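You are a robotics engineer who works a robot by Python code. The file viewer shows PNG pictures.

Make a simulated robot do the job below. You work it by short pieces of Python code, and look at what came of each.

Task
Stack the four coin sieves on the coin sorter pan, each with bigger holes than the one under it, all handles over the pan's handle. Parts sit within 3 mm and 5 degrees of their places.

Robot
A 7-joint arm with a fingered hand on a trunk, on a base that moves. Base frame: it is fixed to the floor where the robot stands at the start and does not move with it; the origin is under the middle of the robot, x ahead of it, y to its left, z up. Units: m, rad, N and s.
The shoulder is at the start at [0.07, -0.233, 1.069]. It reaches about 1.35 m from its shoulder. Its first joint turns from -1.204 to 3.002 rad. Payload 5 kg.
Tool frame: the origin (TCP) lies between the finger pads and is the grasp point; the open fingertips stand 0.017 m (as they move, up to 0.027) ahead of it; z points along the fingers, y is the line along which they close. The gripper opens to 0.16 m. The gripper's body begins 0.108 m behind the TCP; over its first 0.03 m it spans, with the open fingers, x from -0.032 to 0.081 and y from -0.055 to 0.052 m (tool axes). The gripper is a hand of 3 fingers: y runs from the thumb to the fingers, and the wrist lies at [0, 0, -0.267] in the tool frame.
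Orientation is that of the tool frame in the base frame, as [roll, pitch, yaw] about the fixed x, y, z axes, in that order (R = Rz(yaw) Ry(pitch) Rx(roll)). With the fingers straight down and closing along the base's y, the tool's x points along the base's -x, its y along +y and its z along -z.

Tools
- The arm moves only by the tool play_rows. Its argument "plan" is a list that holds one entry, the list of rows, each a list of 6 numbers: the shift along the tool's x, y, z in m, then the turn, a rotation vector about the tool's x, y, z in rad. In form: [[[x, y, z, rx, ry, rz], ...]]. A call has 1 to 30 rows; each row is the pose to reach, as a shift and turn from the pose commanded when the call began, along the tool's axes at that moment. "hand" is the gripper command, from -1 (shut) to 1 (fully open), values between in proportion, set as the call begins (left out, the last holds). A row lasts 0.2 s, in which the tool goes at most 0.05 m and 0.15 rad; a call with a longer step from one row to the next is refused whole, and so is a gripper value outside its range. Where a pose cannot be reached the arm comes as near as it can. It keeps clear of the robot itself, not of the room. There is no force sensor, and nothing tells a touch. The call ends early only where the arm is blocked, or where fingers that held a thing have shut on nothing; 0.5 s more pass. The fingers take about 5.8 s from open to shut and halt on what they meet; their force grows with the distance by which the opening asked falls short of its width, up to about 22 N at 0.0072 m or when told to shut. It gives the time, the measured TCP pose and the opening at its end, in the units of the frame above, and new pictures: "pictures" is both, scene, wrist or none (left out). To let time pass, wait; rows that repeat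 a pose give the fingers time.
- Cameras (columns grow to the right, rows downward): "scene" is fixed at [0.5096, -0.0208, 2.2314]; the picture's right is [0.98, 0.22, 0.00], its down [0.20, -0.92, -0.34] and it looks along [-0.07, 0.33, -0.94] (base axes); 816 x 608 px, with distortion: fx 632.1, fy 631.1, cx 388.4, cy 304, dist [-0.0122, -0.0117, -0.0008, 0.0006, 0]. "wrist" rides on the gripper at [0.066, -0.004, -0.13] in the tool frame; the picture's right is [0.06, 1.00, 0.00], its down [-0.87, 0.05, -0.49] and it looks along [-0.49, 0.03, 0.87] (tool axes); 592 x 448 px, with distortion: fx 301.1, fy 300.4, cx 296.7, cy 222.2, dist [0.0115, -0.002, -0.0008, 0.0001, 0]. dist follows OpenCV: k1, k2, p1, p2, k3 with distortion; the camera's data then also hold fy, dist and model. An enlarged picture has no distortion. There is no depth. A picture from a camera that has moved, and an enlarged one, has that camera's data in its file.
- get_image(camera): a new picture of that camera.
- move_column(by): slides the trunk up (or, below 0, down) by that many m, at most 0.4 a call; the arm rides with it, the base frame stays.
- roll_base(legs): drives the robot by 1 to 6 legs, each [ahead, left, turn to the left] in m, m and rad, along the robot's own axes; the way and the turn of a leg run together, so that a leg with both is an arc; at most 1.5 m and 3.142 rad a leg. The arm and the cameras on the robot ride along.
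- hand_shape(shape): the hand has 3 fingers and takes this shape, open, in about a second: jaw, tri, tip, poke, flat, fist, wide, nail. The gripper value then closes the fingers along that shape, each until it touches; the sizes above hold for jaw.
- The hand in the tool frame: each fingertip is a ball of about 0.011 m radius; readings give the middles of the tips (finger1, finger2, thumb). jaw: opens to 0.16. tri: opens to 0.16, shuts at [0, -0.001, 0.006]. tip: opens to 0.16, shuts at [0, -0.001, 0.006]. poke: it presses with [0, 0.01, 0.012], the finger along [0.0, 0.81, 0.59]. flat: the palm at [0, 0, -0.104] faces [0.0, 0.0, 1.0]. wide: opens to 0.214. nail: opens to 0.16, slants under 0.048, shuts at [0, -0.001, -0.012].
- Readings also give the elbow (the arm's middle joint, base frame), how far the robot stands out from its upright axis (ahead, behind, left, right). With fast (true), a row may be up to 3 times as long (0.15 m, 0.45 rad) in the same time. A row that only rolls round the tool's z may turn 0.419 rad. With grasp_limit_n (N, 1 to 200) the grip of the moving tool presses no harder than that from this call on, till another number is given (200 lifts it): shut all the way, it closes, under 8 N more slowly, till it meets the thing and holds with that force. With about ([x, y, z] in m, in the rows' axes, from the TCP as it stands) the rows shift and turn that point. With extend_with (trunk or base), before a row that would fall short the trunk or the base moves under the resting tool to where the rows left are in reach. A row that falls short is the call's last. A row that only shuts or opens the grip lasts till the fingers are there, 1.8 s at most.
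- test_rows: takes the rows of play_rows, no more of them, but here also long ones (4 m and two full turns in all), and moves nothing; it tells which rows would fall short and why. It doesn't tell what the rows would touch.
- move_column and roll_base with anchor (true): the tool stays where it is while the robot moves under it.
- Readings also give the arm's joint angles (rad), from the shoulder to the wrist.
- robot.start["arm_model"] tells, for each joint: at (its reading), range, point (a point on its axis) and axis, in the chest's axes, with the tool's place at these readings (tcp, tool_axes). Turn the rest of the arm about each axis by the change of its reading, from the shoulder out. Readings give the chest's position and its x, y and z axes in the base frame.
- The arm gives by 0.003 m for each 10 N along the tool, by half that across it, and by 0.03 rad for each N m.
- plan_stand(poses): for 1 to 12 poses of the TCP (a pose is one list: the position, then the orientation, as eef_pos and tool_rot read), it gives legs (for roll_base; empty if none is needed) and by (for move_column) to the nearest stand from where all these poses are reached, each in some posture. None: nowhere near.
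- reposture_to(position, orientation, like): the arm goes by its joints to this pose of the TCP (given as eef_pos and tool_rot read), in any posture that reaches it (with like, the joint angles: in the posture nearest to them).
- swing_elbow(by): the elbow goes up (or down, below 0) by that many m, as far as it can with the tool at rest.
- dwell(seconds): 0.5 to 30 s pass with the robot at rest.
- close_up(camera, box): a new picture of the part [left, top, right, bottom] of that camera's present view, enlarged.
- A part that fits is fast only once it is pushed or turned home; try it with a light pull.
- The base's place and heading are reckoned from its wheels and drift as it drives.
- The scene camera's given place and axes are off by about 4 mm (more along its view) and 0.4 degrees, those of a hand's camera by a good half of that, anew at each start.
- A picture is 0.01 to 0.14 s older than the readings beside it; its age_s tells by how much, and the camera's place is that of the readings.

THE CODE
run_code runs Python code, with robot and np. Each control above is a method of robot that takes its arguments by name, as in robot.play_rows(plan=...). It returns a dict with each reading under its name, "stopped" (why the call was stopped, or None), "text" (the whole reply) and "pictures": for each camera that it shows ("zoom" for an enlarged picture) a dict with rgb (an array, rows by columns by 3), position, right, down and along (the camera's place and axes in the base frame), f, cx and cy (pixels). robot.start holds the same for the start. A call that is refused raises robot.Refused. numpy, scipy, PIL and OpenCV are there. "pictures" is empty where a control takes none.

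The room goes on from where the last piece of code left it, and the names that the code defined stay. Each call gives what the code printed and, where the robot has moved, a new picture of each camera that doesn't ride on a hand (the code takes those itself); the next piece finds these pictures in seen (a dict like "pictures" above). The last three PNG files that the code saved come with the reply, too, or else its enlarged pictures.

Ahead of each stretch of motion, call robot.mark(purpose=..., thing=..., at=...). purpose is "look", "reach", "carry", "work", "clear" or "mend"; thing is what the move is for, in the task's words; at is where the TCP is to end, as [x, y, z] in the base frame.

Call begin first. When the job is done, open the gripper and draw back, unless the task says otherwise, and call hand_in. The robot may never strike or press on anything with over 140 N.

Request:
begin()

```text
The code runs in /workdir/runs/start0.
time: 0.0
eef_pos: [0.7654, -0.4678, 0.9732]
tool_rot: [-3.14, -0.001, 3.141]
width: 0.1603
shape: jaw
fingertips: [[0.0152, 0.0895, 0.0067], [-0.0146, 0.0893, 0.0074], [0.0009, -0.0921, 0.005]]
joint angles: [2.403, 0.824, -2.321, 1.63, -1.464, 0.517, 0.627]
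elbow: [0.359, -0.6259, 1.3488]
trunk travel left (down, up): [-0.459, 0.481]
robot x, y, heading: [-0.0021, 0.0021, 0.001]
stands out: [0.827, 0.28, 0.28, 0.734]
chest position: [0.0038, -0.0056, 1.0676]
chest axes: [[1.0, 0.0, -0.004], [0.0, 1.0, 0.0049], [0.004, -0.0049, 1.0]]
at 0 s; pictures: scene
```

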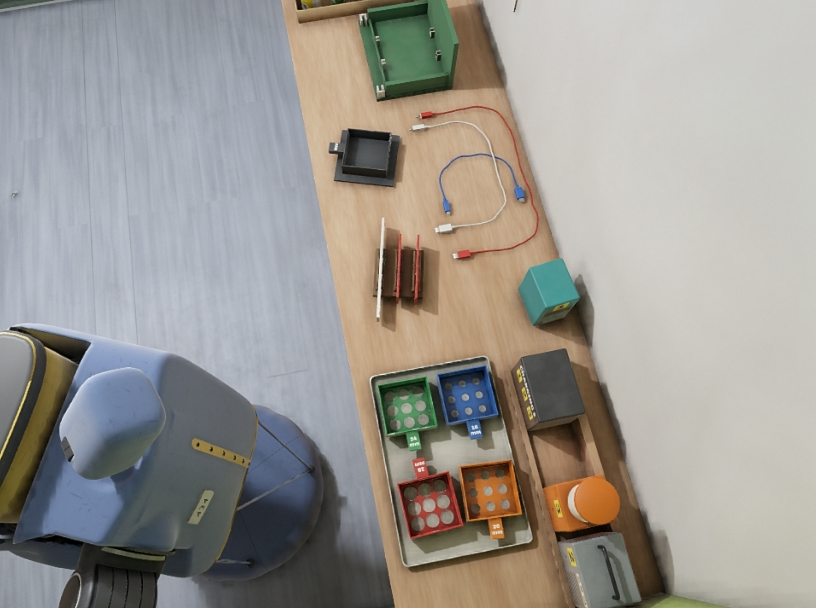

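```python
from PIL import Image
import cv2, json
print({k:v for k,v in robot.start.items() if k not in('pictures','text')})
p=robot.start['pictures']['scene']
print({k:v for k,v in p.items() if k!='rgb'})
z1=robot.close_up(camera='scene',box=[360,345,545,580])
z2=robot.close_up(camera='scene',box=[315,110,420,200])
w=robot.get_image(camera='wrist')
print(z1['text'],z2['text'],w['text'])
Image.fromarray(z1['pictures']['zoom']['rgb']).save('a.png')
Image.fromarray(z2['pictures']['zoom']['rgb']).save('b.png')
Image.fromarray(w['pictures']['wrist']['rgb']).save('c.png')
```

```text
{'stopped': None, 'time': 0.0, 'eef_pos': [0.7654, -0.4678, 0.9732], 'tool_rot': [-3.14, -0.001, 3.141], 'width': 0.1603, 'shape': 'jaw', 'fingertips': [[0.0152, 0.0895, 0.0067], [-0.0146, 0.0893, 0.0074], [0.0009, -0.0921, 0.005]], 'joint angles': [2.403, 0.824, -2.321, 1.63, -1.464, 0.517, 0.627], 'elbow': [0.359, -0.6259, 1.3488], 'trunk travel left (down, up)': [-0.459, 0.481], 'robot x, y, heading': [-0.0021, 0.0021, 0.001], 'stands out': [0.827, 0.28, 0.28, 0.734], 'chest position': [0.0038, -0.0056, 1.0676], 'chest axes': [[1.0, 0.0, -0.004], [0.0, 1.0, 0.0049], [0.004, -0.0049, 1.0]], 'arm_model': {'at': [2.40332, 0.8231, -2.32181, 1.63084, -1.46363, 0.51662, 0.62727], 'range': [[-1.15192, 2.96706], [-0.40143, 2.56563], [-2.56563, 2.56563], [0.03491, 2.51327], [-1.46608, 1.46608], [-2.00713, 2.00713], [-3.00197, 3.00197]], 'point': [[0.0657, -0.14, 0.0015], [0.0657, -0.228, 0.0019], [0.1424, -0.3511, 0.0876], [0.3542, -0.6197, 0.2851], [0.7282, -0.4171, 0.265], [0.7561, -0.4555, 0.1836], [0.7565, -0.456, 0.1286]], 'axis': [[0.0, -1.0, 0.0049], [0.7424, -0.0033, -0.67], [0.4555, -0.7308, 0.5084], [-0.2074, 0.4682, 0.8589], [0.5066, -0.6997, 0.5038], [0.8099, 0.5866, 0.0002], [0.0068, -0.009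, -0.9999]], 'slides': [False, False, False, False, False, False, False], 'tcp': [0.7579, -0.4579, -0.0831], 'tool_axes': [[-1.0, 0.0004, -0.0068], [0.0005, 1.0, -0.009], [0.0068, -0.009, -0.9999]]}}
{'position': array([ 0.5096, -0.0208,  2.2314]), 'right': array([0.976, 0.218, 0.   ]), 'down': array([ 0.2048, -0.917 , -0.3422]), 'along': array([-0.0746,  0.334 , -0.9396]), 'f': 632.1, 'cx': 388.4, 'cy': 304.0, 'fy': 631.1, 'dist': array([-0.0122, -0.0117, -0.0008,  0.0006,  0.    ]), 'model': 'radial', 'age_s': 0.029}
2.56 times; it has an f, cx and cy of its own 6.70 times; it has an f, cx and cy of its own taken
at 0 s; pictures: a.png, b.png, c.png
```

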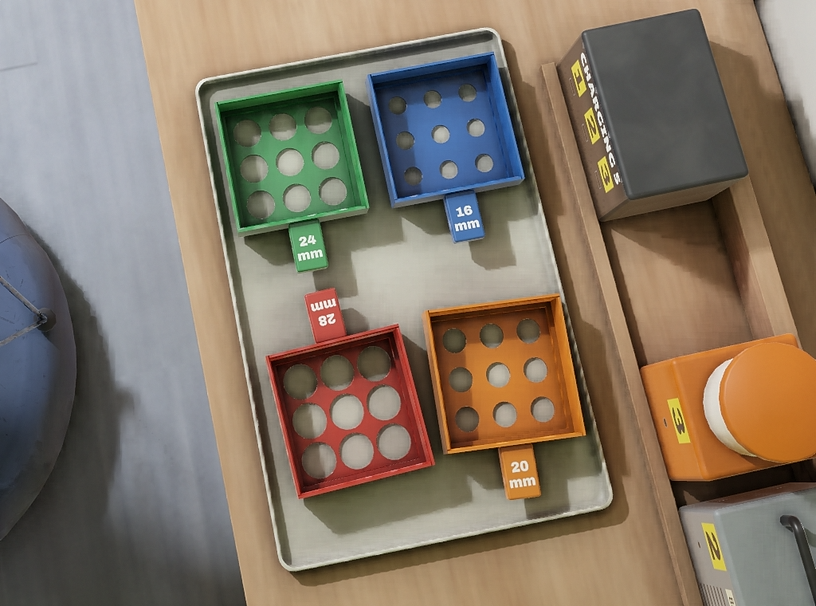

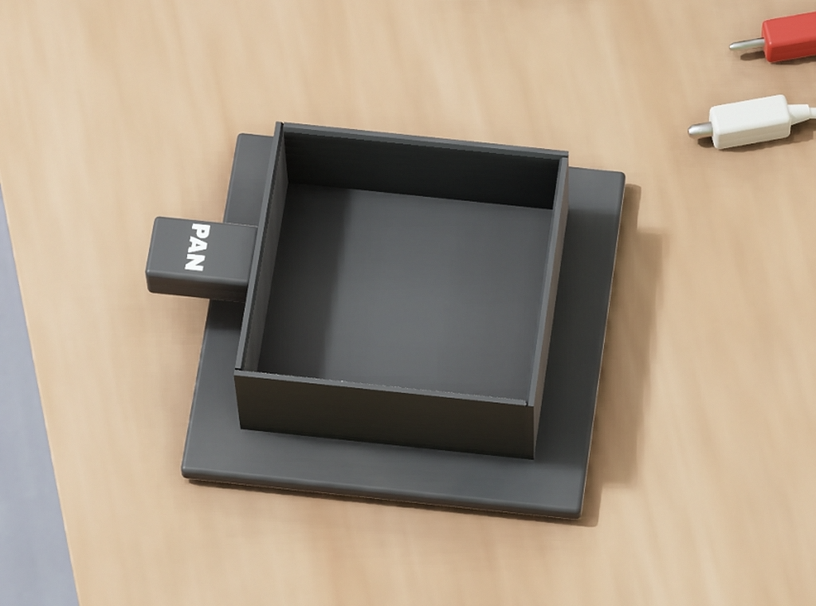

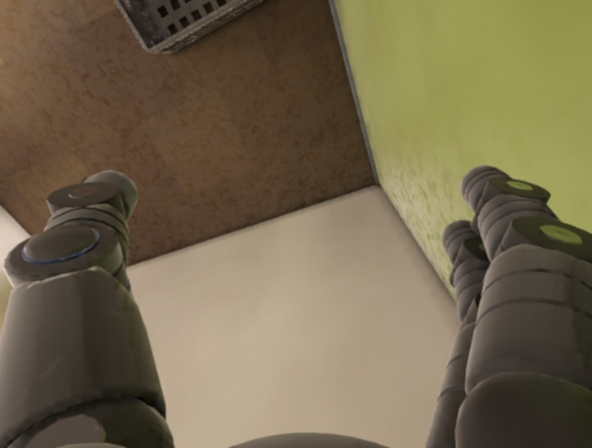

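```python
z1=robot.close_up(camera='scene',box=[560,450,816,608])
z2=robot.close_up(camera='scene',box=[0,300,420,608])
z3=robot.close_up(camera='wrist',box=[0,0,592,448])
Image.fromarray(z1['pictures']['zoom']['rgb']).save('a.png')
Image.fromarray(z2['pictures']['zoom']['rgb']).save('b.png')
Image.fromarray(z3['pictures']['zoom']['rgb']).save('c.png')
for z in (z1,z2,z3): print({k:v for k,v in z['pictures']['zoom'].items() if k!='rgb'}, z['pictures']['zoom']['rgb'].shape)
print({k:v for k,v in w['pictures']['wrist'].items() if k!='rgb'})
```

```text
{'position': array([ 0.5096, -0.0208,  2.2314]), 'right': array([0.976, 0.218, 0.   ]), 'down': array([ 0.2048, -0.917 , -0.3422]), 'along': array([-0.0746,  0.334 , -0.9396]), 'f': 1969.8, 'cx': -535.6, 'cy': -407.7, 'age_s': 0.029} (606, 816, 3)
{'position': array([ 0.5096, -0.0208,  2.2314]), 'right': array([0.976, 0.218, 0.   ]), 'down': array([ 0.2048, -0.917 , -0.3422]), 'along': array([-0.0746,  0.334 , -0.9396]), 'f': 1211.6, 'cx': 755.2, 'cy': 10.3, 'age_s': 0.029} (606, 816, 3)
{'position': array([ 0.7016, -0.4718,  1.1042]), 'right': array([-0.063 ,  0.998 ,  0.0012]), 'down': array([0.8697, 0.0543, 0.4905]), 'along': array([ 0.4895,  0.032 , -0.8714]), 'f': 303.7, 'cx': 296.7, 'cy': 222.9, 'age_s': 0.041} (450, 592, 3)
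{'position': array([ 0.7016, -0.4718,  1.1042]), 'right': array([-0.063 ,  0.998 ,  0.0012]), 'down': array([0.8697, 0.0543, 0.4905]), 'along': array([ 0.4895,  0.032 , -0.8714]), 'f': 301.1, 'cx': 296.7, 'cy': 222.2, 'fy': 300.4, 'dist': array([ 0.0115, -0.002 , -0.0008,  0.0001,  0.    ]), 'model': 'radial', 'age_s': 0.041}
at 0 s; pictures: a.png, b.png, c.png
```

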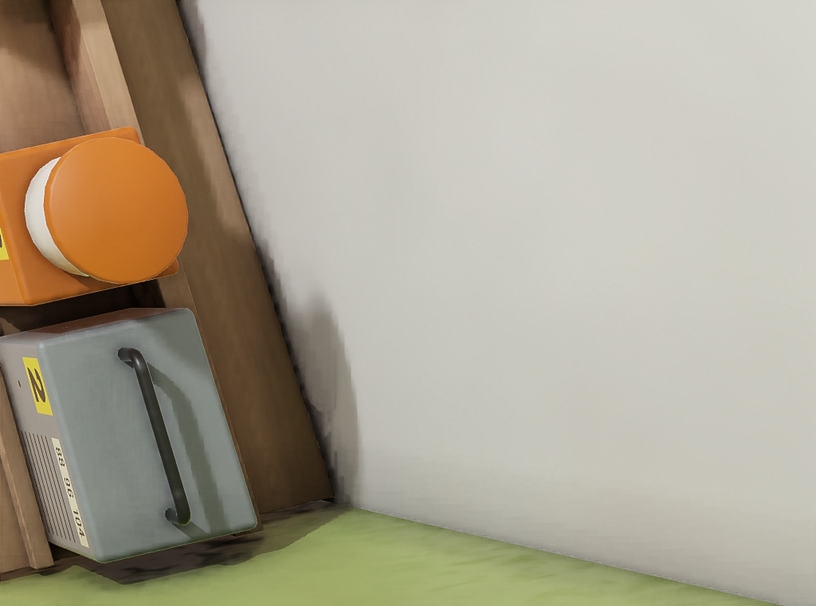

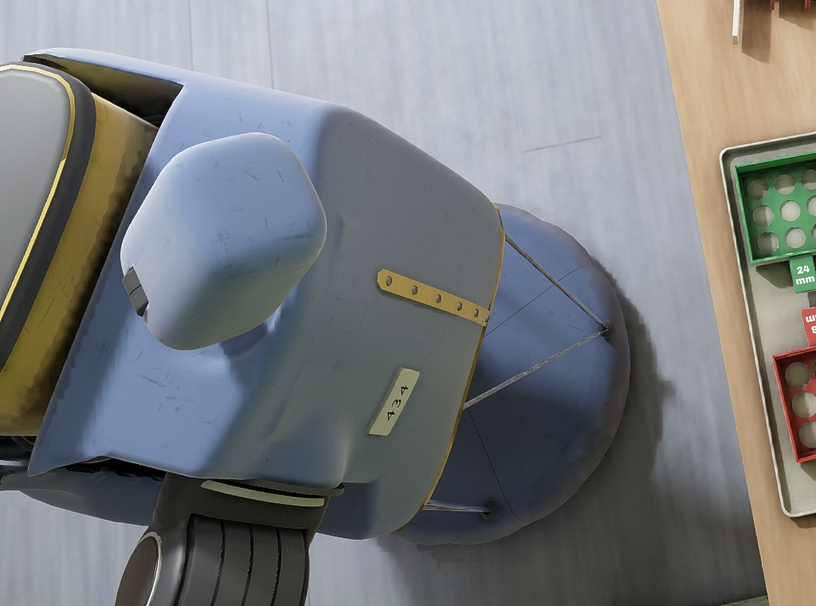

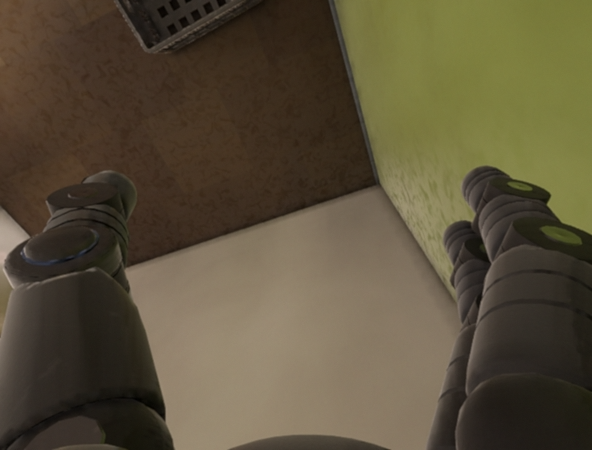

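```python
Z={}
for n,b in dict(green=[365,365,455,455],blue=[425,355,515,445],red=[385,452,475,542],orange=[448,452,538,542],pan=[315,110,420,200]).items():
    Z[n]=robot.close_up(camera='scene',box=b)['pictures']['zoom']
    print(n,Z[n]['f'],Z[n]['cx'],Z[n]['cy'])
    Image.fromarray(Z[n]['rgb']).save(f'z_{n}.png')
Image.fromarray(np.hstack([Z['green']['rgb'],Z['blue']['rgb']])).save('a.png')
Image.fromarray(np.hstack([Z['red']['rgb'],Z['orange']['rgb']])).save('b.png')
Image.fromarray(Z['pan']['rgb']).resize((1632,1212),Image.LANCZOS).save('c.png')
```

```text
green 4236.3 263.1 -409.6
blue 4236.3 -139.6 -342.5
red 4224.3 129.4 -992.3
orange 4216.3 -291.4 -990.5
pan 4236.3 548.4 1303.5
at 0 s; pictures: a.png, b.png, c.png
```

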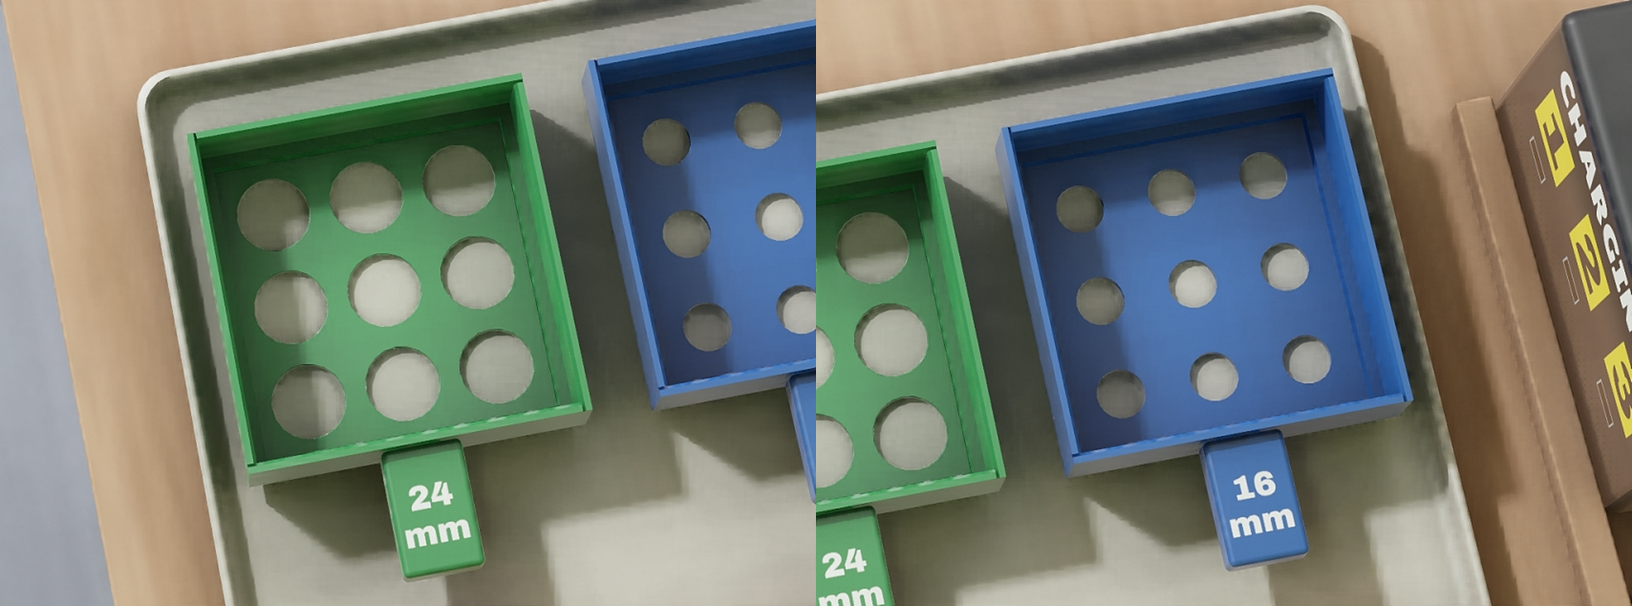

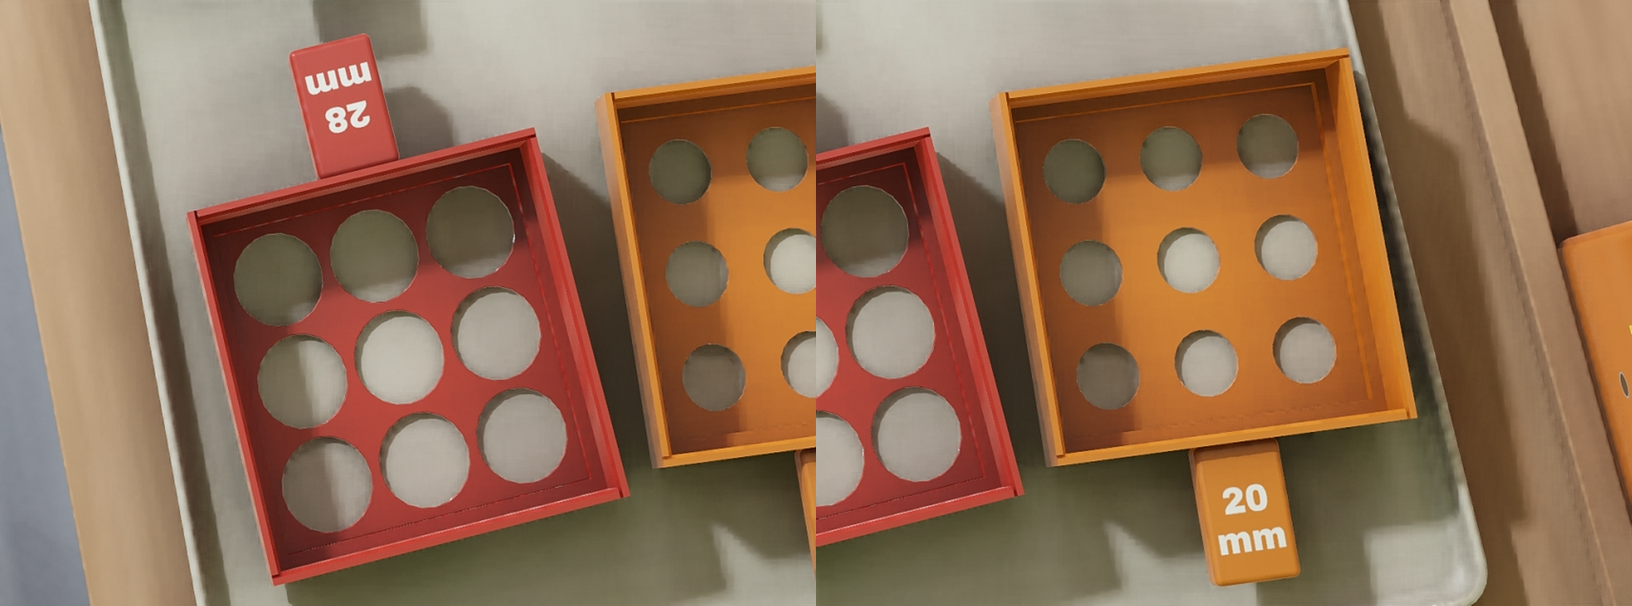

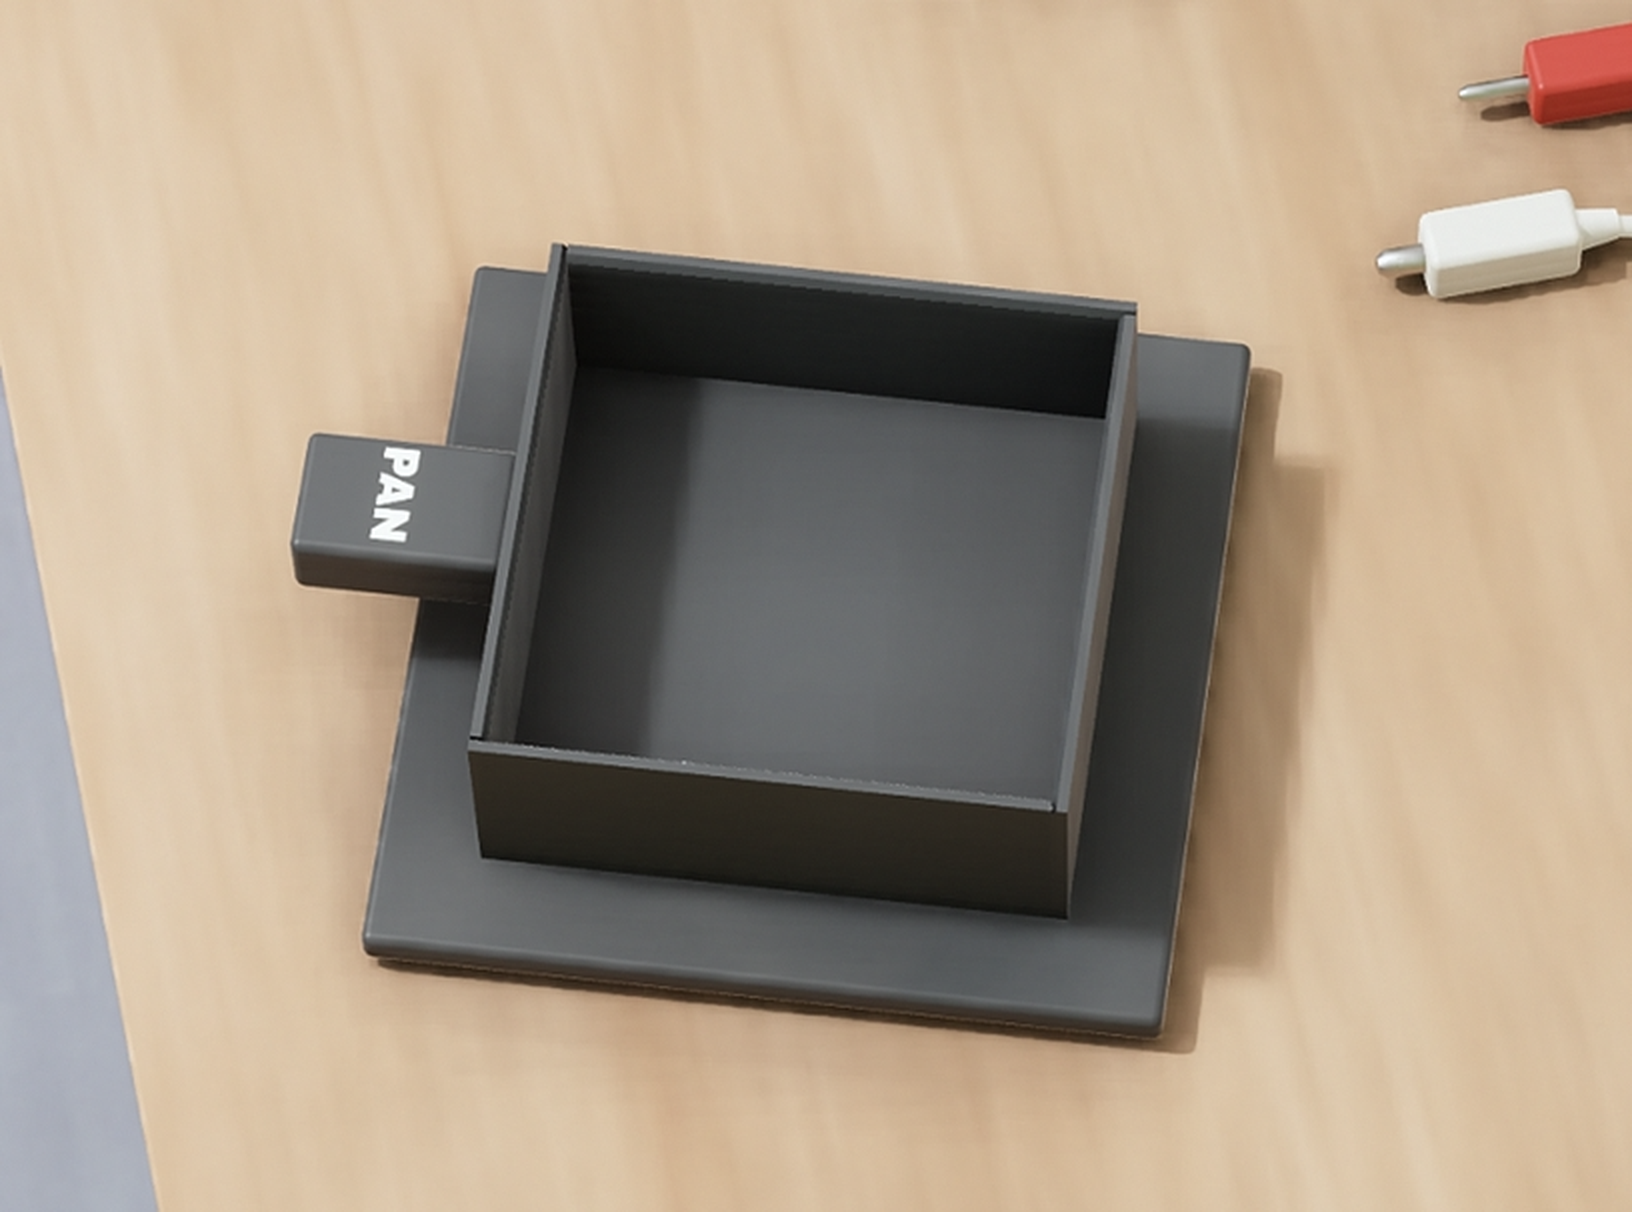

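```python
from scipy.spatial.transform import Rotation as Rot
from scipy.optimize import least_squares
from scipy import ndimage as ndi
np.set_printoptions(precision=4,suppress=True,linewidth=160)
def ray(p,u,v):
    if 'dist' in p and p.get('dist') is not None:
        K=np.array([[p['f'],0,p['cx']],[0,p['fy'],p['cy']],[0,0,1]])
        x,y=cv2.undistortPoints(np.array([[[u,v]]],float),K,np.array(p['dist']))[0,0]
    else: x,y=(u-p['cx'])/p['f'],(v-p['cy'])/p['f']
    return np.array(p['along'])+x*np.array(p['right'])+y*np.array(p['down'])
def onz(p,u,v,z):
    d=ray(p,u,v);o=np.array(p['position']);return o+d*(z-o[2])/d[2]
def proj(p,P):
    P=np.atleast_2d(P)-np.array(p['position'])
    M=np.linalg.inv(np.array([p['right'],p['down'],p['along']]).T)
    c=P@M.T;x=c[:,0]/c[:,2];y=c[:,1]/c[:,2]
    if p.get('dist') is not None:
        k1,k2,p1,p2,k3=p['dist'];r=x*x+y*y;s=1+k1*r+k2*r*r
        x,y=x*s+2*p1*x*y+p2*(r+2*x*x),y*s+p1*(r+2*y*y)+2*p2*x*y
    return np.stack([p['cx']+p['f']*x,p['cy']+p.get('fy',p['f'])*y],1)
D=dict(green=.024,blue=.016,red=.028,orange=.020)
for n in D:
    im=Z[n]['rgb'];hsv=cv2.cvtColor(im,cv2.COLOR_RGB2HSV)
    m=hsv[...,1]<(95 if n!='orange' else 130)
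    lab,k=ndi.label(m);res=[]
    for i in range(1,k+1):
        a=(lab==i)
        if 1200<a.sum()<8000:
            c=cv2.findContours(a.astype('uint8'),cv2.RETR_EXTERNAL,cv2.CHAIN_APPROX_NONE)[0][0][:,0]
            (x,y),(A,B),_=cv2.fitEllipse(c)
            if A/B>.85 and 200<x<600:
                P=np.array([onz(Z[n],u,v,.85) for u,v in c]);r=np.linalg.norm(P-P.mean(0),axis=1).mean()+0.00015
                res.append((*P.mean(0)[:2],2*r,2.2314-(2.2314-.85)*D[n]/(2*r)))
    print(n);print(np.array(res))
cor=dict(green=[(188,134),(522,74),(591,410),(247,471)],blue=[(185,128),(517,68),(596,401),(256,461)],red=[(189,213),(535,128),(629,496),(274,583)],orange=[(183,94),(533,48),(601,417),(241,465)],pan=[(276,122),(568,151),(533,406),(234,375)])
for n,c in cor.items():
    P=np.array([onz(Z[n],u,v,.885) for u,v in c]);e=np.roll(P,-1,0)-P
    print(n,P.mean(0),np.linalg.norm(e,axis=1),np.degrees(np.arctan2(e[:,1],e[:,0])))
S0=robot.start['pictures']['scene'];W0=w['pictures']['wrist']
print('bench edge',onz(S0,395,607,.835),onz(S0,282,0,.835),'back',onz(S0,665,590,.835),onz(S0,482,0,.835))
print('wall floor',[onz(W0,*q,0) for q in [(376,185),(329,0),(130,265)]])
```

```text
green
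[[0.5079 0.2816 0.0245 0.8782]
 [0.4796 0.2695 0.0244 0.8751]
 [0.5202 0.2532 0.025  0.9073]
 [0.4915 0.2412 0.0248 0.8942]]
blue
[[0.6299 0.3341 0.0161 0.8584]
 [0.6013 0.3219 0.0161 0.8557]
 [0.5725 0.3095 0.0162 0.8709]
 [0.6422 0.3054 0.016  0.8483]
 [0.6136 0.2931 0.0159 0.8428]
 [0.5847 0.2809 0.0161 0.8625]
 [0.6544 0.2767 0.0159 0.8456]
 [0.6258 0.2645 0.0159 0.8447]
 [0.5971 0.2523 0.0163 0.8732]]
red
[[0.5659 0.0806 0.0271 0.8057]
 [0.538  0.0669 0.0271 0.8059]
 [0.6077 0.0652 0.0271 0.8047]
 [0.5797 0.0516 0.0275 0.8224]
 [0.5515 0.0381 0.0273 0.8155]
 [0.6212 0.0372 0.0275 0.8255]
 [0.5931 0.0236 0.0274 0.8174]
 [0.5651 0.0101 0.0273 0.8168]]
orange
[[0.714  0.147  0.0193 0.8017]
 [0.6845 0.1364 0.0194 0.8087]
 [0.6551 0.1261 0.0196 0.8195]
 [0.7245 0.1175 0.0193 0.8033]
 [0.6951 0.107  0.0194 0.8099]
 [0.6657 0.0966 0.0196 0.8252]
 [0.7348 0.0884 0.0191 0.786 ]
 [0.7057 0.0776 0.0195 0.8139]
 [0.6763 0.0673 0.0195 0.8163]]
green [0.4917 0.2409 0.885 ] [0.1101 0.1102 0.1103 0.1094] [  22.9523  -67.2018 -157.457   112.6978]
blue [0.6135 0.2929 0.885 ] [0.1108 0.1105 0.1104 0.1095] [  23.0141  -67.331  -157.5006  112.9178]
red [0.5798 0.0517 0.885 ] [0.1101 0.1102 0.1098 0.1094] [  25.8996  -64.4381 -154.5109  115.7318]
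orange [0.6952 0.1069 0.885 ] [0.1106 0.11   0.1105 0.1098] [  19.8432  -70.4666 -160.2637  109.5546]
pan [0.2601 0.8479 0.885 ] [0.1107 0.1112 0.1107 0.1109] [   5.8988  -84.1277 -174.2259   95.8518]
bench edge [ 0.5529 -0.1549  0.835 ] [-0.101   1.3141  0.835 ] back [ 1.0815 -0.0065  0.835 ] [0.4578 1.4384 0.835 ]
wall floor [array([ 1.1347, -0.1307,  0.    ]), array([ 0.562 , -0.3836,  0.    ]), array([ 1.5935, -1.1752,  0.    ])]
at 0 s; pictures: none, as the robot has not moved
```

```python
from scipy.spatial.transform import Slerp
TH=np.radians(24);U=np.array([np.cos(TH),np.sin(TH),0]);N=np.array([-np.sin(TH),np.cos(TH),0]);ZZ=np.array([0,0,1.])
def un(p): p=np.array(p);return np.array([p@U,p@N,p[2]])
def fromun(u,n,z): return u*U+n*N+z*ZZ
def Rdown(ydeg):
    a=np.radians(ydeg);y=np.array([np.cos(a),np.sin(a),0]);z=-ZZ;return np.array([np.cross(y,z),y,z]).T
last=robot.start
def pose(r=None):
    r=r or last
    return np.array(r['eef_pos']),Rot.from_euler('xyz',r['tool_rot']).as_matrix()
def show(r):
    print({k:r[k] for k in r if k not in('pictures','text','chest axes','arm_model')})
    print('tcp un',un(r['eef_pos']),'elbow un',un(r['elbow']))
def mkrows(pts,R1=None,step=.04,astep=.13,rnd=.05,rspan=(0,1),ease=True,nmin=2):
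    p0,R0=pose();R1=R0 if R1 is None else R1
    P=[p0]+[np.array(q,float) for q in pts];dense=[P[0]]
    for i in range(1,len(P)-1):
        a,b,c=P[i-1],P[i],P[i+1];la,lc=np.linalg.norm(a-b),np.linalg.norm(c-b)
        r=rnd[i-1] if isinstance(rnd,(list,tuple)) else rnd
        s=b+(a-b)/la*min(r,la*(.5 if i>1 else .95));e=b+(c-b)/lc*min(r,lc*(.5 if i<len(P)-2 else .95))
        for t in np.linspace(0,1,15): dense.append((1-t)**2*s+2*t*(1-t)*b+t*t*e)
    dense.append(P[-1]);dense=np.array(dense)
    s=np.r_[0,np.cumsum(np.linalg.norm(np.diff(dense,axis=0),axis=1))];L=s[-1]
    rv=Rot.from_matrix(R0.T@R1).as_rotvec()
    for n in range(nmin,200):
        v=np.ones(n)
        if ease:
            k=np.arange(n);v=np.minimum(1,np.minimum((k+1)/2.5,(n-k)/3))
        f=np.cumsum(v)/v.sum()
        g=np.clip((f-rspan[0])/(rspan[1]-rspan[0]),0,1)
        if np.diff(np.r_[0,f]).max()*L<=step and np.diff(np.r_[0,g]).max()*np.linalg.norm(rv)<=astep: break
    Q=np.stack([np.interp(f*L,s,dense[:,j]) for j in range(3)],1)
    return [[*map(float,R0.T@(q-p0)),*map(float,rv*gg)] for q,gg in zip(Q,g)]
def play(rows,**k):
    global last
    last=robot.play_rows(plan=[rows],**k);show(last);return last
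rows=mkrows([fromun(.22,-.74,1.06)],Rdown(114))
print(len(rows));t=robot.test_rows(plan=[rows]);print(t)
```

```text
10
{'stopped': None, 'text': 'would fall short: row 5, 6, 7, 8, 9, 10 (row 5: joint 3, 5 at its end (1 is at the shoulder); short by 0.026 m and 0.035 rad; another posture of the arm reaches the last pose; with extend_with the robot looks for a place from which the rows are in reach)\nfingertips at the last pose, as now bent (base frame): [[0.451, -0.509, 1.055], [0.478, -0.497, 1.055], [0.539, -0.669, 1.057]]', 'would fall short': 'row 5, 6, 7, 8, 9, 10 (row 5: joint 3, 5 at its end (1 is at the shoulder); short by 0.026 m and 0.035 rad; another posture of the arm reaches the last pose; with extend_with the robot looks for a place from which the rows are in reach)', 'fingertips at the last pose, as now bent (base frame)': [[0.451, -0.509, 1.055], [0.478, -0.497, 1.055], [0.539, -0.669, 1.057]], 'pictures': {}}
at 0 s; pictures: scene
```

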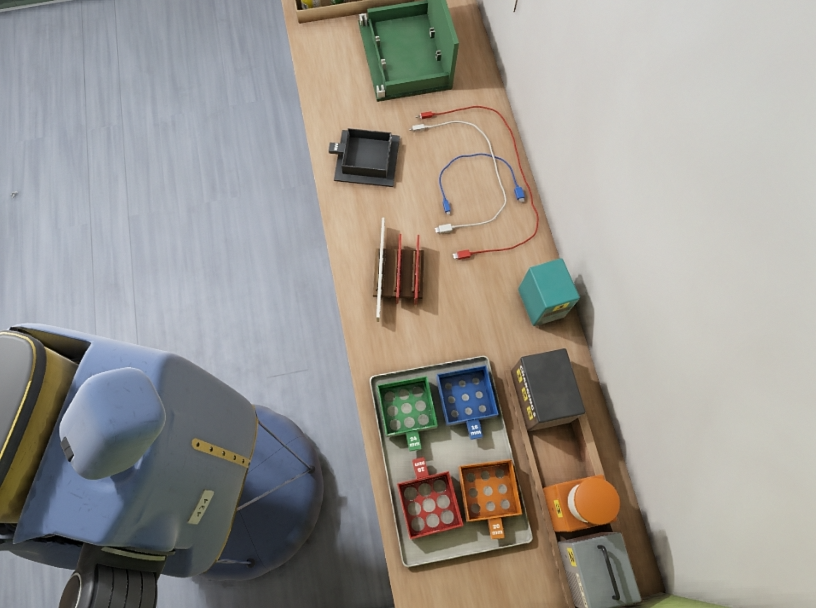

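```python
AM=robot.start['arm_model'];q0=np.array(AM['at']);RG=np.array(AM['range']);AP=np.array(AM['point']);AX=np.array(AM['axis']);AX/=np.linalg.norm(AX,axis=1)[:,None]
def fk(q):
    R=np.eye(3);t=np.zeros(3);pts=[]
    for i in range(7):
        pts.append(R@AP[i]+t)
        Ri=cv2.Rodrigues(AX[i]*(q[i]-q0[i]))[0];t=t+R@(AP[i]-Ri@AP[i]);R=R@Ri
    return R@np.array(AM['tcp'])+t,R@np.array(AM['tool_axes']).T,np.array(pts)
def chest(x,y,h,z):
    Rz=Rot.from_euler('z',h).as_matrix()
    return np.array([x,y,z])+Rz@np.array([.006,-.008,0]),Rz@np.array(robot.start['chest axes']).T
def ik(p,R,C,qi,wm=.02):
    pc=C[1].T@(p-C[0]);Rc=C[1].T@R;mid=RG.mean(1);half=(RG[:,1]-RG[:,0])/2
    def f(q):
        a,b,_=fk(q);return np.r_[(a-pc)*10,Rot.from_matrix(b.T@Rc).as_rotvec()*3,wm*((q-mid)/half)**3]
    r=least_squares(f,np.clip(qi,RG[:,0]+1e-3,RG[:,1]-1e-3),bounds=(RG[:,0],RG[:,1]),max_nfev=80)
    return r.x,np.linalg.norm(r.fun[:6]),fk(r.x)[2]@C[1].T+C[0]
cen=dict(green=[0.4917,0.2409],blue=[0.6135,0.2929],red=[0.5798,0.0517],orange=[0.6952,0.1069],pan=[0.2601,0.8479])
for n in cen: print(n,un([*cen[n],.885]))
tg=[('blue',.88,112.7),('orange',.88,109.6),('green',.88,112.7),('red',.88,25.7),('pan',.92,5.8),('pan',1.08,5.8),('pan',1.1,95.8)]
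for (bu,bn,h,z) in [(0,.45,24,1.07),(0,.45,24,1.27),(0,.45,24,1.45),(-.1,.45,24,1.35),(0,.35,45,1.35)]:
    b=fromun(bu,bn,0);C=chest(b[0],b[1],np.radians(h),z);print('stand',bu,bn,h,z);q=q0
    for n,zz,y in tg:
        q,e,pts=ik(np.array([*cen[n],zz]),Rdown(y),C,q);print('  ',n,q.round(2),round(e,3),un(pts[3]).round(2))
```

```text
green [0.5472 0.0201 0.885 ]
blue [0.6796 0.018  0.885 ]
red [ 0.5507 -0.1886  0.885 ]
orange [ 0.6786 -0.1851  0.885 ]
pan [0.5825 0.6688 0.885 ]
stand 0 0.45 24 1.07
   blue [ 2.39  0.95 -2.34  1.94 -1.35  0.38  0.88] 0.0 [ 0.33 -0.23  1.31]
   orange [ 2.48  1.11 -2.49  1.69 -1.47  0.35  0.49] 0.0 [ 0.26 -0.28  1.26]
   green [ 2.53  1.14 -2.33  2.25 -1.45  0.36  1.01] 0.0 [ 0.24 -0.28  1.27]
   red [ 2.63  1.27 -2.57  1.92 -1.47  0.26  2.06] 0.748 [ 0.19 -0.32  1.22]
   pan [ 2.19 -0.2  -1.97  1.36 -1.47  0.91  3.  ] 1.381 [0.52 0.36 1.37]
   pan [ 2.5  -0.24 -2.06  1.34 -1.47  1.18  3.  ] 0.96 [0.41 0.38 1.49]
   pan [ 2.51 -0.   -1.89  1.7  -1.1   0.89  2.08] 0.0 [0.41 0.25 1.52]
stand 0 0.45 24 1.27
   blue [ 1.94  1.03 -2.16  1.93 -1.26  0.09  0.88] 0.0 [ 0.37 -0.25  1.37]
   orange [ 1.94  1.24 -2.13  1.69 -1.35  0.09  0.5 ] 0.0 [ 0.28 -0.31  1.33]
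   green [ 1.97  1.22 -2.14  2.23 -1.34 -0.01  1.  ] 0.0 [ 0.29 -0.3   1.34]
   red [ 1.95  1.48 -2.05  1.95 -1.47 -0.01  2.  ] 0.0 [ 0.16 -0.34  1.29]
   pan [ 1.65 -0.01 -1.7   1.47 -1.47  0.32  3.  ] 1.504 [0.63 0.26 1.31]
   pan [ 2.09 -0.18 -1.93  1.38 -1.47  0.82  3.  ] 1.447 [0.55 0.35 1.53]
   pan [ 2.23 -0.01 -1.89  1.85 -1.07  0.54  2.21] 0.0 [0.52 0.26 1.6 ]
stand 0 0.45 24 1.45
   blue [ 1.5   1.02 -1.94  1.79 -1.16 -0.13  0.78] 0.0 [ 0.39 -0.25  1.41]
   orange [ 1.43  1.2  -1.84  1.56 -1.17 -0.05  0.43] 0.0 [ 0.3  -0.3   1.41]
   green [ 1.41  1.19 -1.89  2.08 -1.19 -0.27  0.86] 0.0 [ 0.31 -0.29  1.4 ]
   red [ 1.18  1.42 -1.6   1.82 -1.19 -0.16  1.92] 0.0 [ 0.19 -0.34  1.4 ]
   pan [ 1.14  0.11 -1.45  1.55 -1.47 -0.3   3.  ] 1.134 [0.58 0.19 1.22]
   pan [ 1.59  0.01 -1.67  1.48 -1.47  0.25  3.  ] 1.485 [0.63 0.25 1.46]
   pan [ 1.94 -0.05 -1.96  1.85 -1.08  0.25  2.21] 0.0 [0.6  0.28 1.64]
stand -0.1 0.45 24 1.35
   blue [ 1.74  0.89 -2.07  1.63 -1.19  0.08  0.75] 0.0 [ 0.35 -0.2   1.39]
   orange [ 1.71  1.05 -2.05  1.39 -1.23  0.13  0.42] 0.0 [ 0.28 -0.26  1.38]
   green [ 1.75  1.08 -2.06  1.96 -1.23 -0.05  0.88] 0.0 [ 0.27 -0.26  1.38]
   red [ 1.68  1.29 -1.96  1.7  -1.29 -0.    1.95] 0.0 [ 0.16 -0.32  1.36]
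   pan [ 1.49 -0.   -1.64  1.32 -1.47  0.07  3.  ] 0.9 [0.53 0.25 1.3 ]
   pan [ 1.86 -0.1  -1.83  1.28 -1.47  0.51  3.  ] 1.009 [0.51 0.31 1.5 ]
   pan [ 2.08 -0.05 -1.99  1.65 -1.09  0.47  2.02] 0.0 [0.47 0.27 1.61]
stand 0 0.35 45 1.35
   blue [ 1.51  1.45 -1.77  2.1  -1.35 -0.14  1.02] 0.0 [ 0.45 -0.32  1.34]
   orange [-0.06  1.91 -0.58  1.94 -0.86  0.1   0.76] 0.0 [ 0.38 -0.33  1.51]
   green [-0.43  1.92 -0.17  2.39 -0.9  -0.2   1.19] 0.0 [ 0.45 -0.3   1.5 ]
   red [ 0.38  1.97 -1.08  2.17 -0.82 -0.03  2.21] 0.0 [ 0.29 -0.36  1.53]
   pan [ 1.33  0.34 -1.46  1.53 -1.47  0.01  3.  ] 1.755 [0.7  0.21 1.23]
   pan [ 1.96 -0.03 -2.1   1.28 -1.47  0.84  3.  ] 1.854 [0.62 0.39 1.55]
   pan [ 2.1   0.18 -2.    1.9  -1.1   0.39  2.38] 0.0 [0.63 0.27 1.62]
at 0 s; pictures: none, as the robot has not moved
```

```python
import time
rng=np.random.default_rng(0)
t0=time.time()
for (bu,bn,h,z) in [(0,.6,24,1.07),(0,.7,24,1.3),(-.05,.7,0,1.3),(-.05,.7,24,1.54),(-.05,.7,0,1.54),(-.1,.55,10,1.3)]:
    b=fromun(bu,bn,0);C=chest(b[0],b[1],np.radians(h),z);print('stand',bu,bn,h,z)
    for n,zz,y in [('pan',.95,5.8),('orange',.88,109.6)]:
        S=[]
        for k in range(8):
            q,e,pts=ik(np.array([*cen[n],zz]),Rdown(y),C,rng.uniform(RG[:,0],RG[:,1]) if k else q0)
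            if e<.005 and not any(np.abs(q-s).max()<.3 for s in S): S.append(q);print('  ',n,q.round(2),un(pts[3]).round(2))
print(time.time()-t0)
z1=robot.close_up(camera='wrist',box=[0,150,180,290])
z2=robot.close_up(camera='wrist',box=[412,150,592,330])
Image.fromarray(np.hstack([z1['pictures']['zoom']['rgb'],z2['pictures']['zoom']['rgb']])).save('a.png')
```

```text
stand 0 0.6 24 1.07
   pan [ 2.36  0.24 -1.98  2.05 -1.03  0.59 -2.58] [0.47 0.27 1.45]
   orange [-0.48  2.27 -0.02  1.48 -1.02  0.66  0.35] [ 0.27 -0.07  1.37]
   orange [2.22 0.23 2.05 1.48 0.98 0.68 1.46] [0.51 0.21 1.38]
stand 0 0.7 24 1.3
   orange [ 1.79  1.25 -2.06  1.11 -1.34  0.19 -0.06] [ 0.28 -0.06  1.33]
   orange [1.84 0.44 2.12 1.2  1.01 0.46 1.51] [0.55 0.19 1.42]
   orange [-0.9   2.15  0.05  1.25 -0.74  0.59  0.33] [ 0.34 -0.    1.46]
stand -0.05 0.7 0 1.3
   orange [ 1.66  0.41 -2.33  0.56 -1.21  0.65 -0.1 ] [0.32 0.06 1.32]
   orange [1.68 0.15 2.37 0.62 1.12 0.71 1.91] [0.38 0.13 1.33]
stand -0.05 0.7 24 1.54
   orange [ 1.23  0.98 -1.81  0.65 -1.09  0.28 -0.16] [0.34 0.02 1.42]
   orange [ 0.97  0.48  0.96  0.46  1.32 -1.    2.59] [0.43 0.18 1.29]
   orange [1.32 0.53 2.13 0.61 1.14 0.21 1.97] [0.47 0.15 1.4 ]
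   orange [ 0.61  0.58  0.67  0.76 -0.85 -1.58 -1.5 ] [0.31 0.14 1.18]
stand -0.05 0.7 0 1.54
   orange [ 0.98  0.28  0.11  0.4  -0.35 -1.39 -1.86] [0.28 0.12 1.27]
stand -0.1 0.55 10 1.3
   pan [ 2.   -0.19 -2.06  1.65 -0.97  0.38 -2.79] [0.43 0.31 1.51]
   orange [ 1.75  0.69 -2.15  1.06 -1.22  0.34  0.23] [ 0.27 -0.13  1.36]
   orange [ 1.78 -0.02  2.22  1.11  1.07  0.47  1.83] [0.45 0.15 1.4 ]
7.383465528488159
at 0 s; pictures: a.png
```

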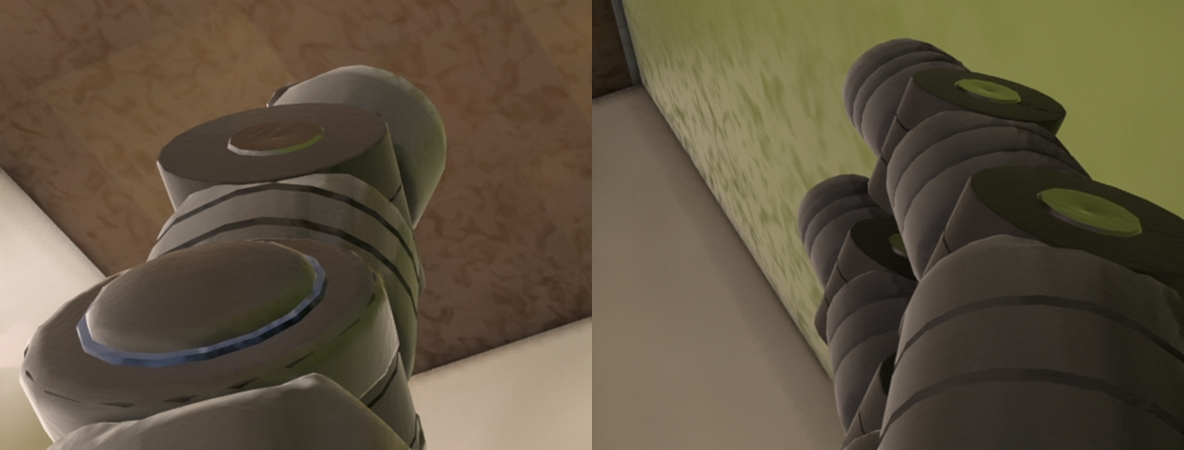

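```python
robot.mark(purpose='look',thing='the wall between the hand and the coin sieves',at=list(last['eef_pos']))
n=11;v=np.minimum(1,np.minimum((np.arange(n)+1)/2.5,(n-np.arange(n))/3));f=np.cumsum(v)/v.sum()
r=play([[0,0,0,0,0,float(-np.radians(170)*a)] for a in f],pictures='wrist')
W1=r['pictures']['wrist'];Image.fromarray(W1['rgb']).resize((1184,896),Image.LANCZOS).save('a.png')
```

```text
{'stopped': None, 'time': 3.5, 'eef_pos': [0.765, -0.4663, 0.9745], 'tool_rot': [-3.139, 0.004, -0.178], 'width': 0.1604, 'shape': 'jaw', 'fingertips': [[0.0152, 0.0898, 0.0062], [-0.0153, 0.0906, 0.006], [0.0009, -0.0921, 0.005]], 'joint angles': [2.525, 0.728, -2.562, 1.658, -1.274, 0.632, -2.285], 'elbow': [0.3454, -0.5915, 1.4051], "joints allow a turn about the tool's z of": [5.236, -0.698], 'trunk travel left (down, up)': [-0.459, 0.481], 'robot x, y, heading': [-0.0021, 0.0021, 0.001], 'stands out': [0.856, 0.28, 0.28, 0.699], 'chest position': [0.0037, -0.0054, 1.0671]}
tcp un [ 0.5092 -0.7371  0.9745] elbow un [ 0.075  -0.6808  1.4051]
at 3 s; pictures: scene, a.png
```

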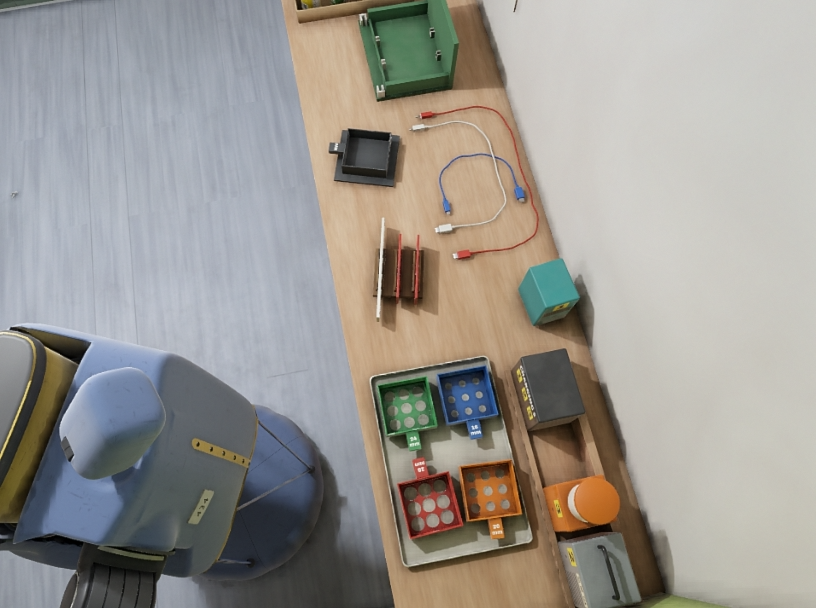

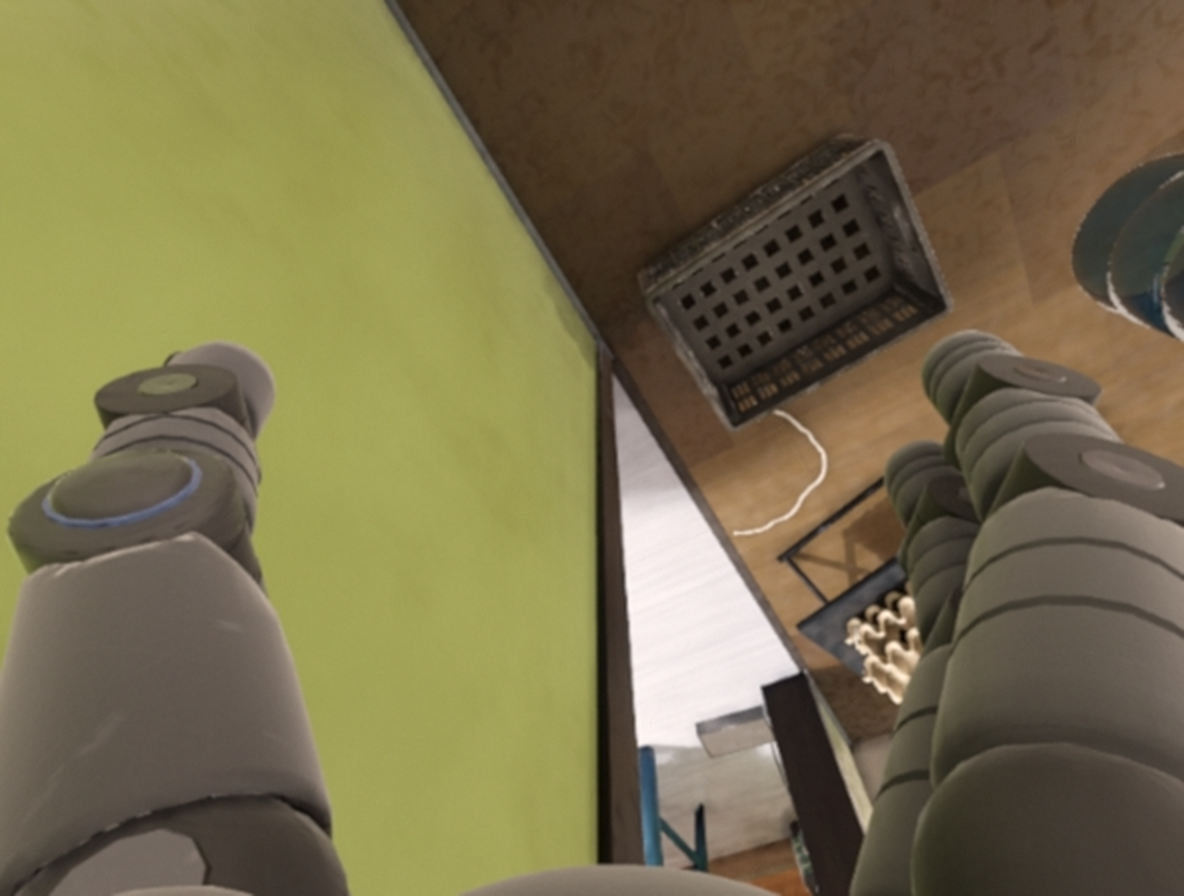

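```python
print(un(W1['position']))
for nme,q in dict(base0=(397,0),base1=(590,320),jamb=(600,345),jamb2=(613,368),far1=(805,672),far2=(763,687),thr=(720,530),rack=(782,558),rack2=(798,626),cornerwall=(850,742),blue=(650,750),obj=(697,722),flooredge=(660,747)).items():
    print(nme,un(onz(W1,q[0]/2,q[1]/2,0)))
for q in [(598,500),(598,850),(622,520),(632,680),(644,860)]:
    d=un(ray(W1,q[0]/2,q[1]/2));o=un(W1['position'])
    print(q,[o+d*(nn-o[1])/d[1] for nn in(-.58,-.595)])
z=robot.close_up(camera='wrist',box=[230,140,470,448])['pictures']['zoom']
Image.fromarray(z['rgb']).resize((1184,900),Image.LANCZOS).save('a.png')
z2=robot.close_up(camera='scene',box=[280,530,420,608])['pictures']['zoom'];Image.fromarray(z2['rgb']).save('b.png')
for q in [(0,0),(0,25),(140,0),(0,320),(0,607),(200,607),(380,607)]: print(q,un(onz(S0,*q,0)))
```

```text
[ 0.5668 -0.7723  1.1057]
base0 [ 0.8256 -0.5823  0.    ]
base1 [ 0.2616 -0.5786  0.    ]
jamb [ 0.209  -0.5698  0.    ]
jamb2 [ 0.1547 -0.5677  0.    ]
far1 [-0.8723 -0.5753  0.    ]
far2 [-0.872  -0.4545  0.    ]
thr [-0.3188 -0.5806  0.    ]
rack [-0.469  -0.6718  0.    ]
rack2 [-0.7    -0.6222  0.    ]
cornerwall [-1.224  -0.5796  0.    ]
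blue [-0.9642 -0.0553  0.    ]
obj [-0.9169 -0.2329  0.    ]
flooredge [-0.9664 -0.0877  0.    ]
(598, 500) [array([ 0.2368, -0.58  ,  0.5617]), array([ 0.2625, -0.595 ,  0.6041])]
(598, 850) [array([ 0.2386, -0.58  ,  0.9179]), array([ 0.2642, -0.595 ,  0.9326])]
(622, 520) [array([ 0.1808, -0.58  ,  0.5339]), array([ 0.2109, -0.595 ,  0.5785])]
(632, 680) [array([ 0.1805, -0.58  ,  0.7594]), array([ 0.2107, -0.595 ,  0.7864])]
(644, 860) [array([ 0.1793, -0.58  ,  0.8986]), array([ 0.2096, -0.595 ,  0.9148])]
(0, 0) [-0.8475  2.3929  0.    ]
(0, 25) [-0.8442  2.2407  0.    ]
(140, 0) [-0.2066  2.2533  0.    ]
(0, 320) [-0.8229  0.7951  0.    ]
(0, 607) [-0.8216 -0.2062  0.    ]
(200, 607) [-0.1818 -0.3281  0.    ]
(380, 607) [ 0.386  -0.4406  0.    ]
at 3 s; pictures: a.png, b.png
```

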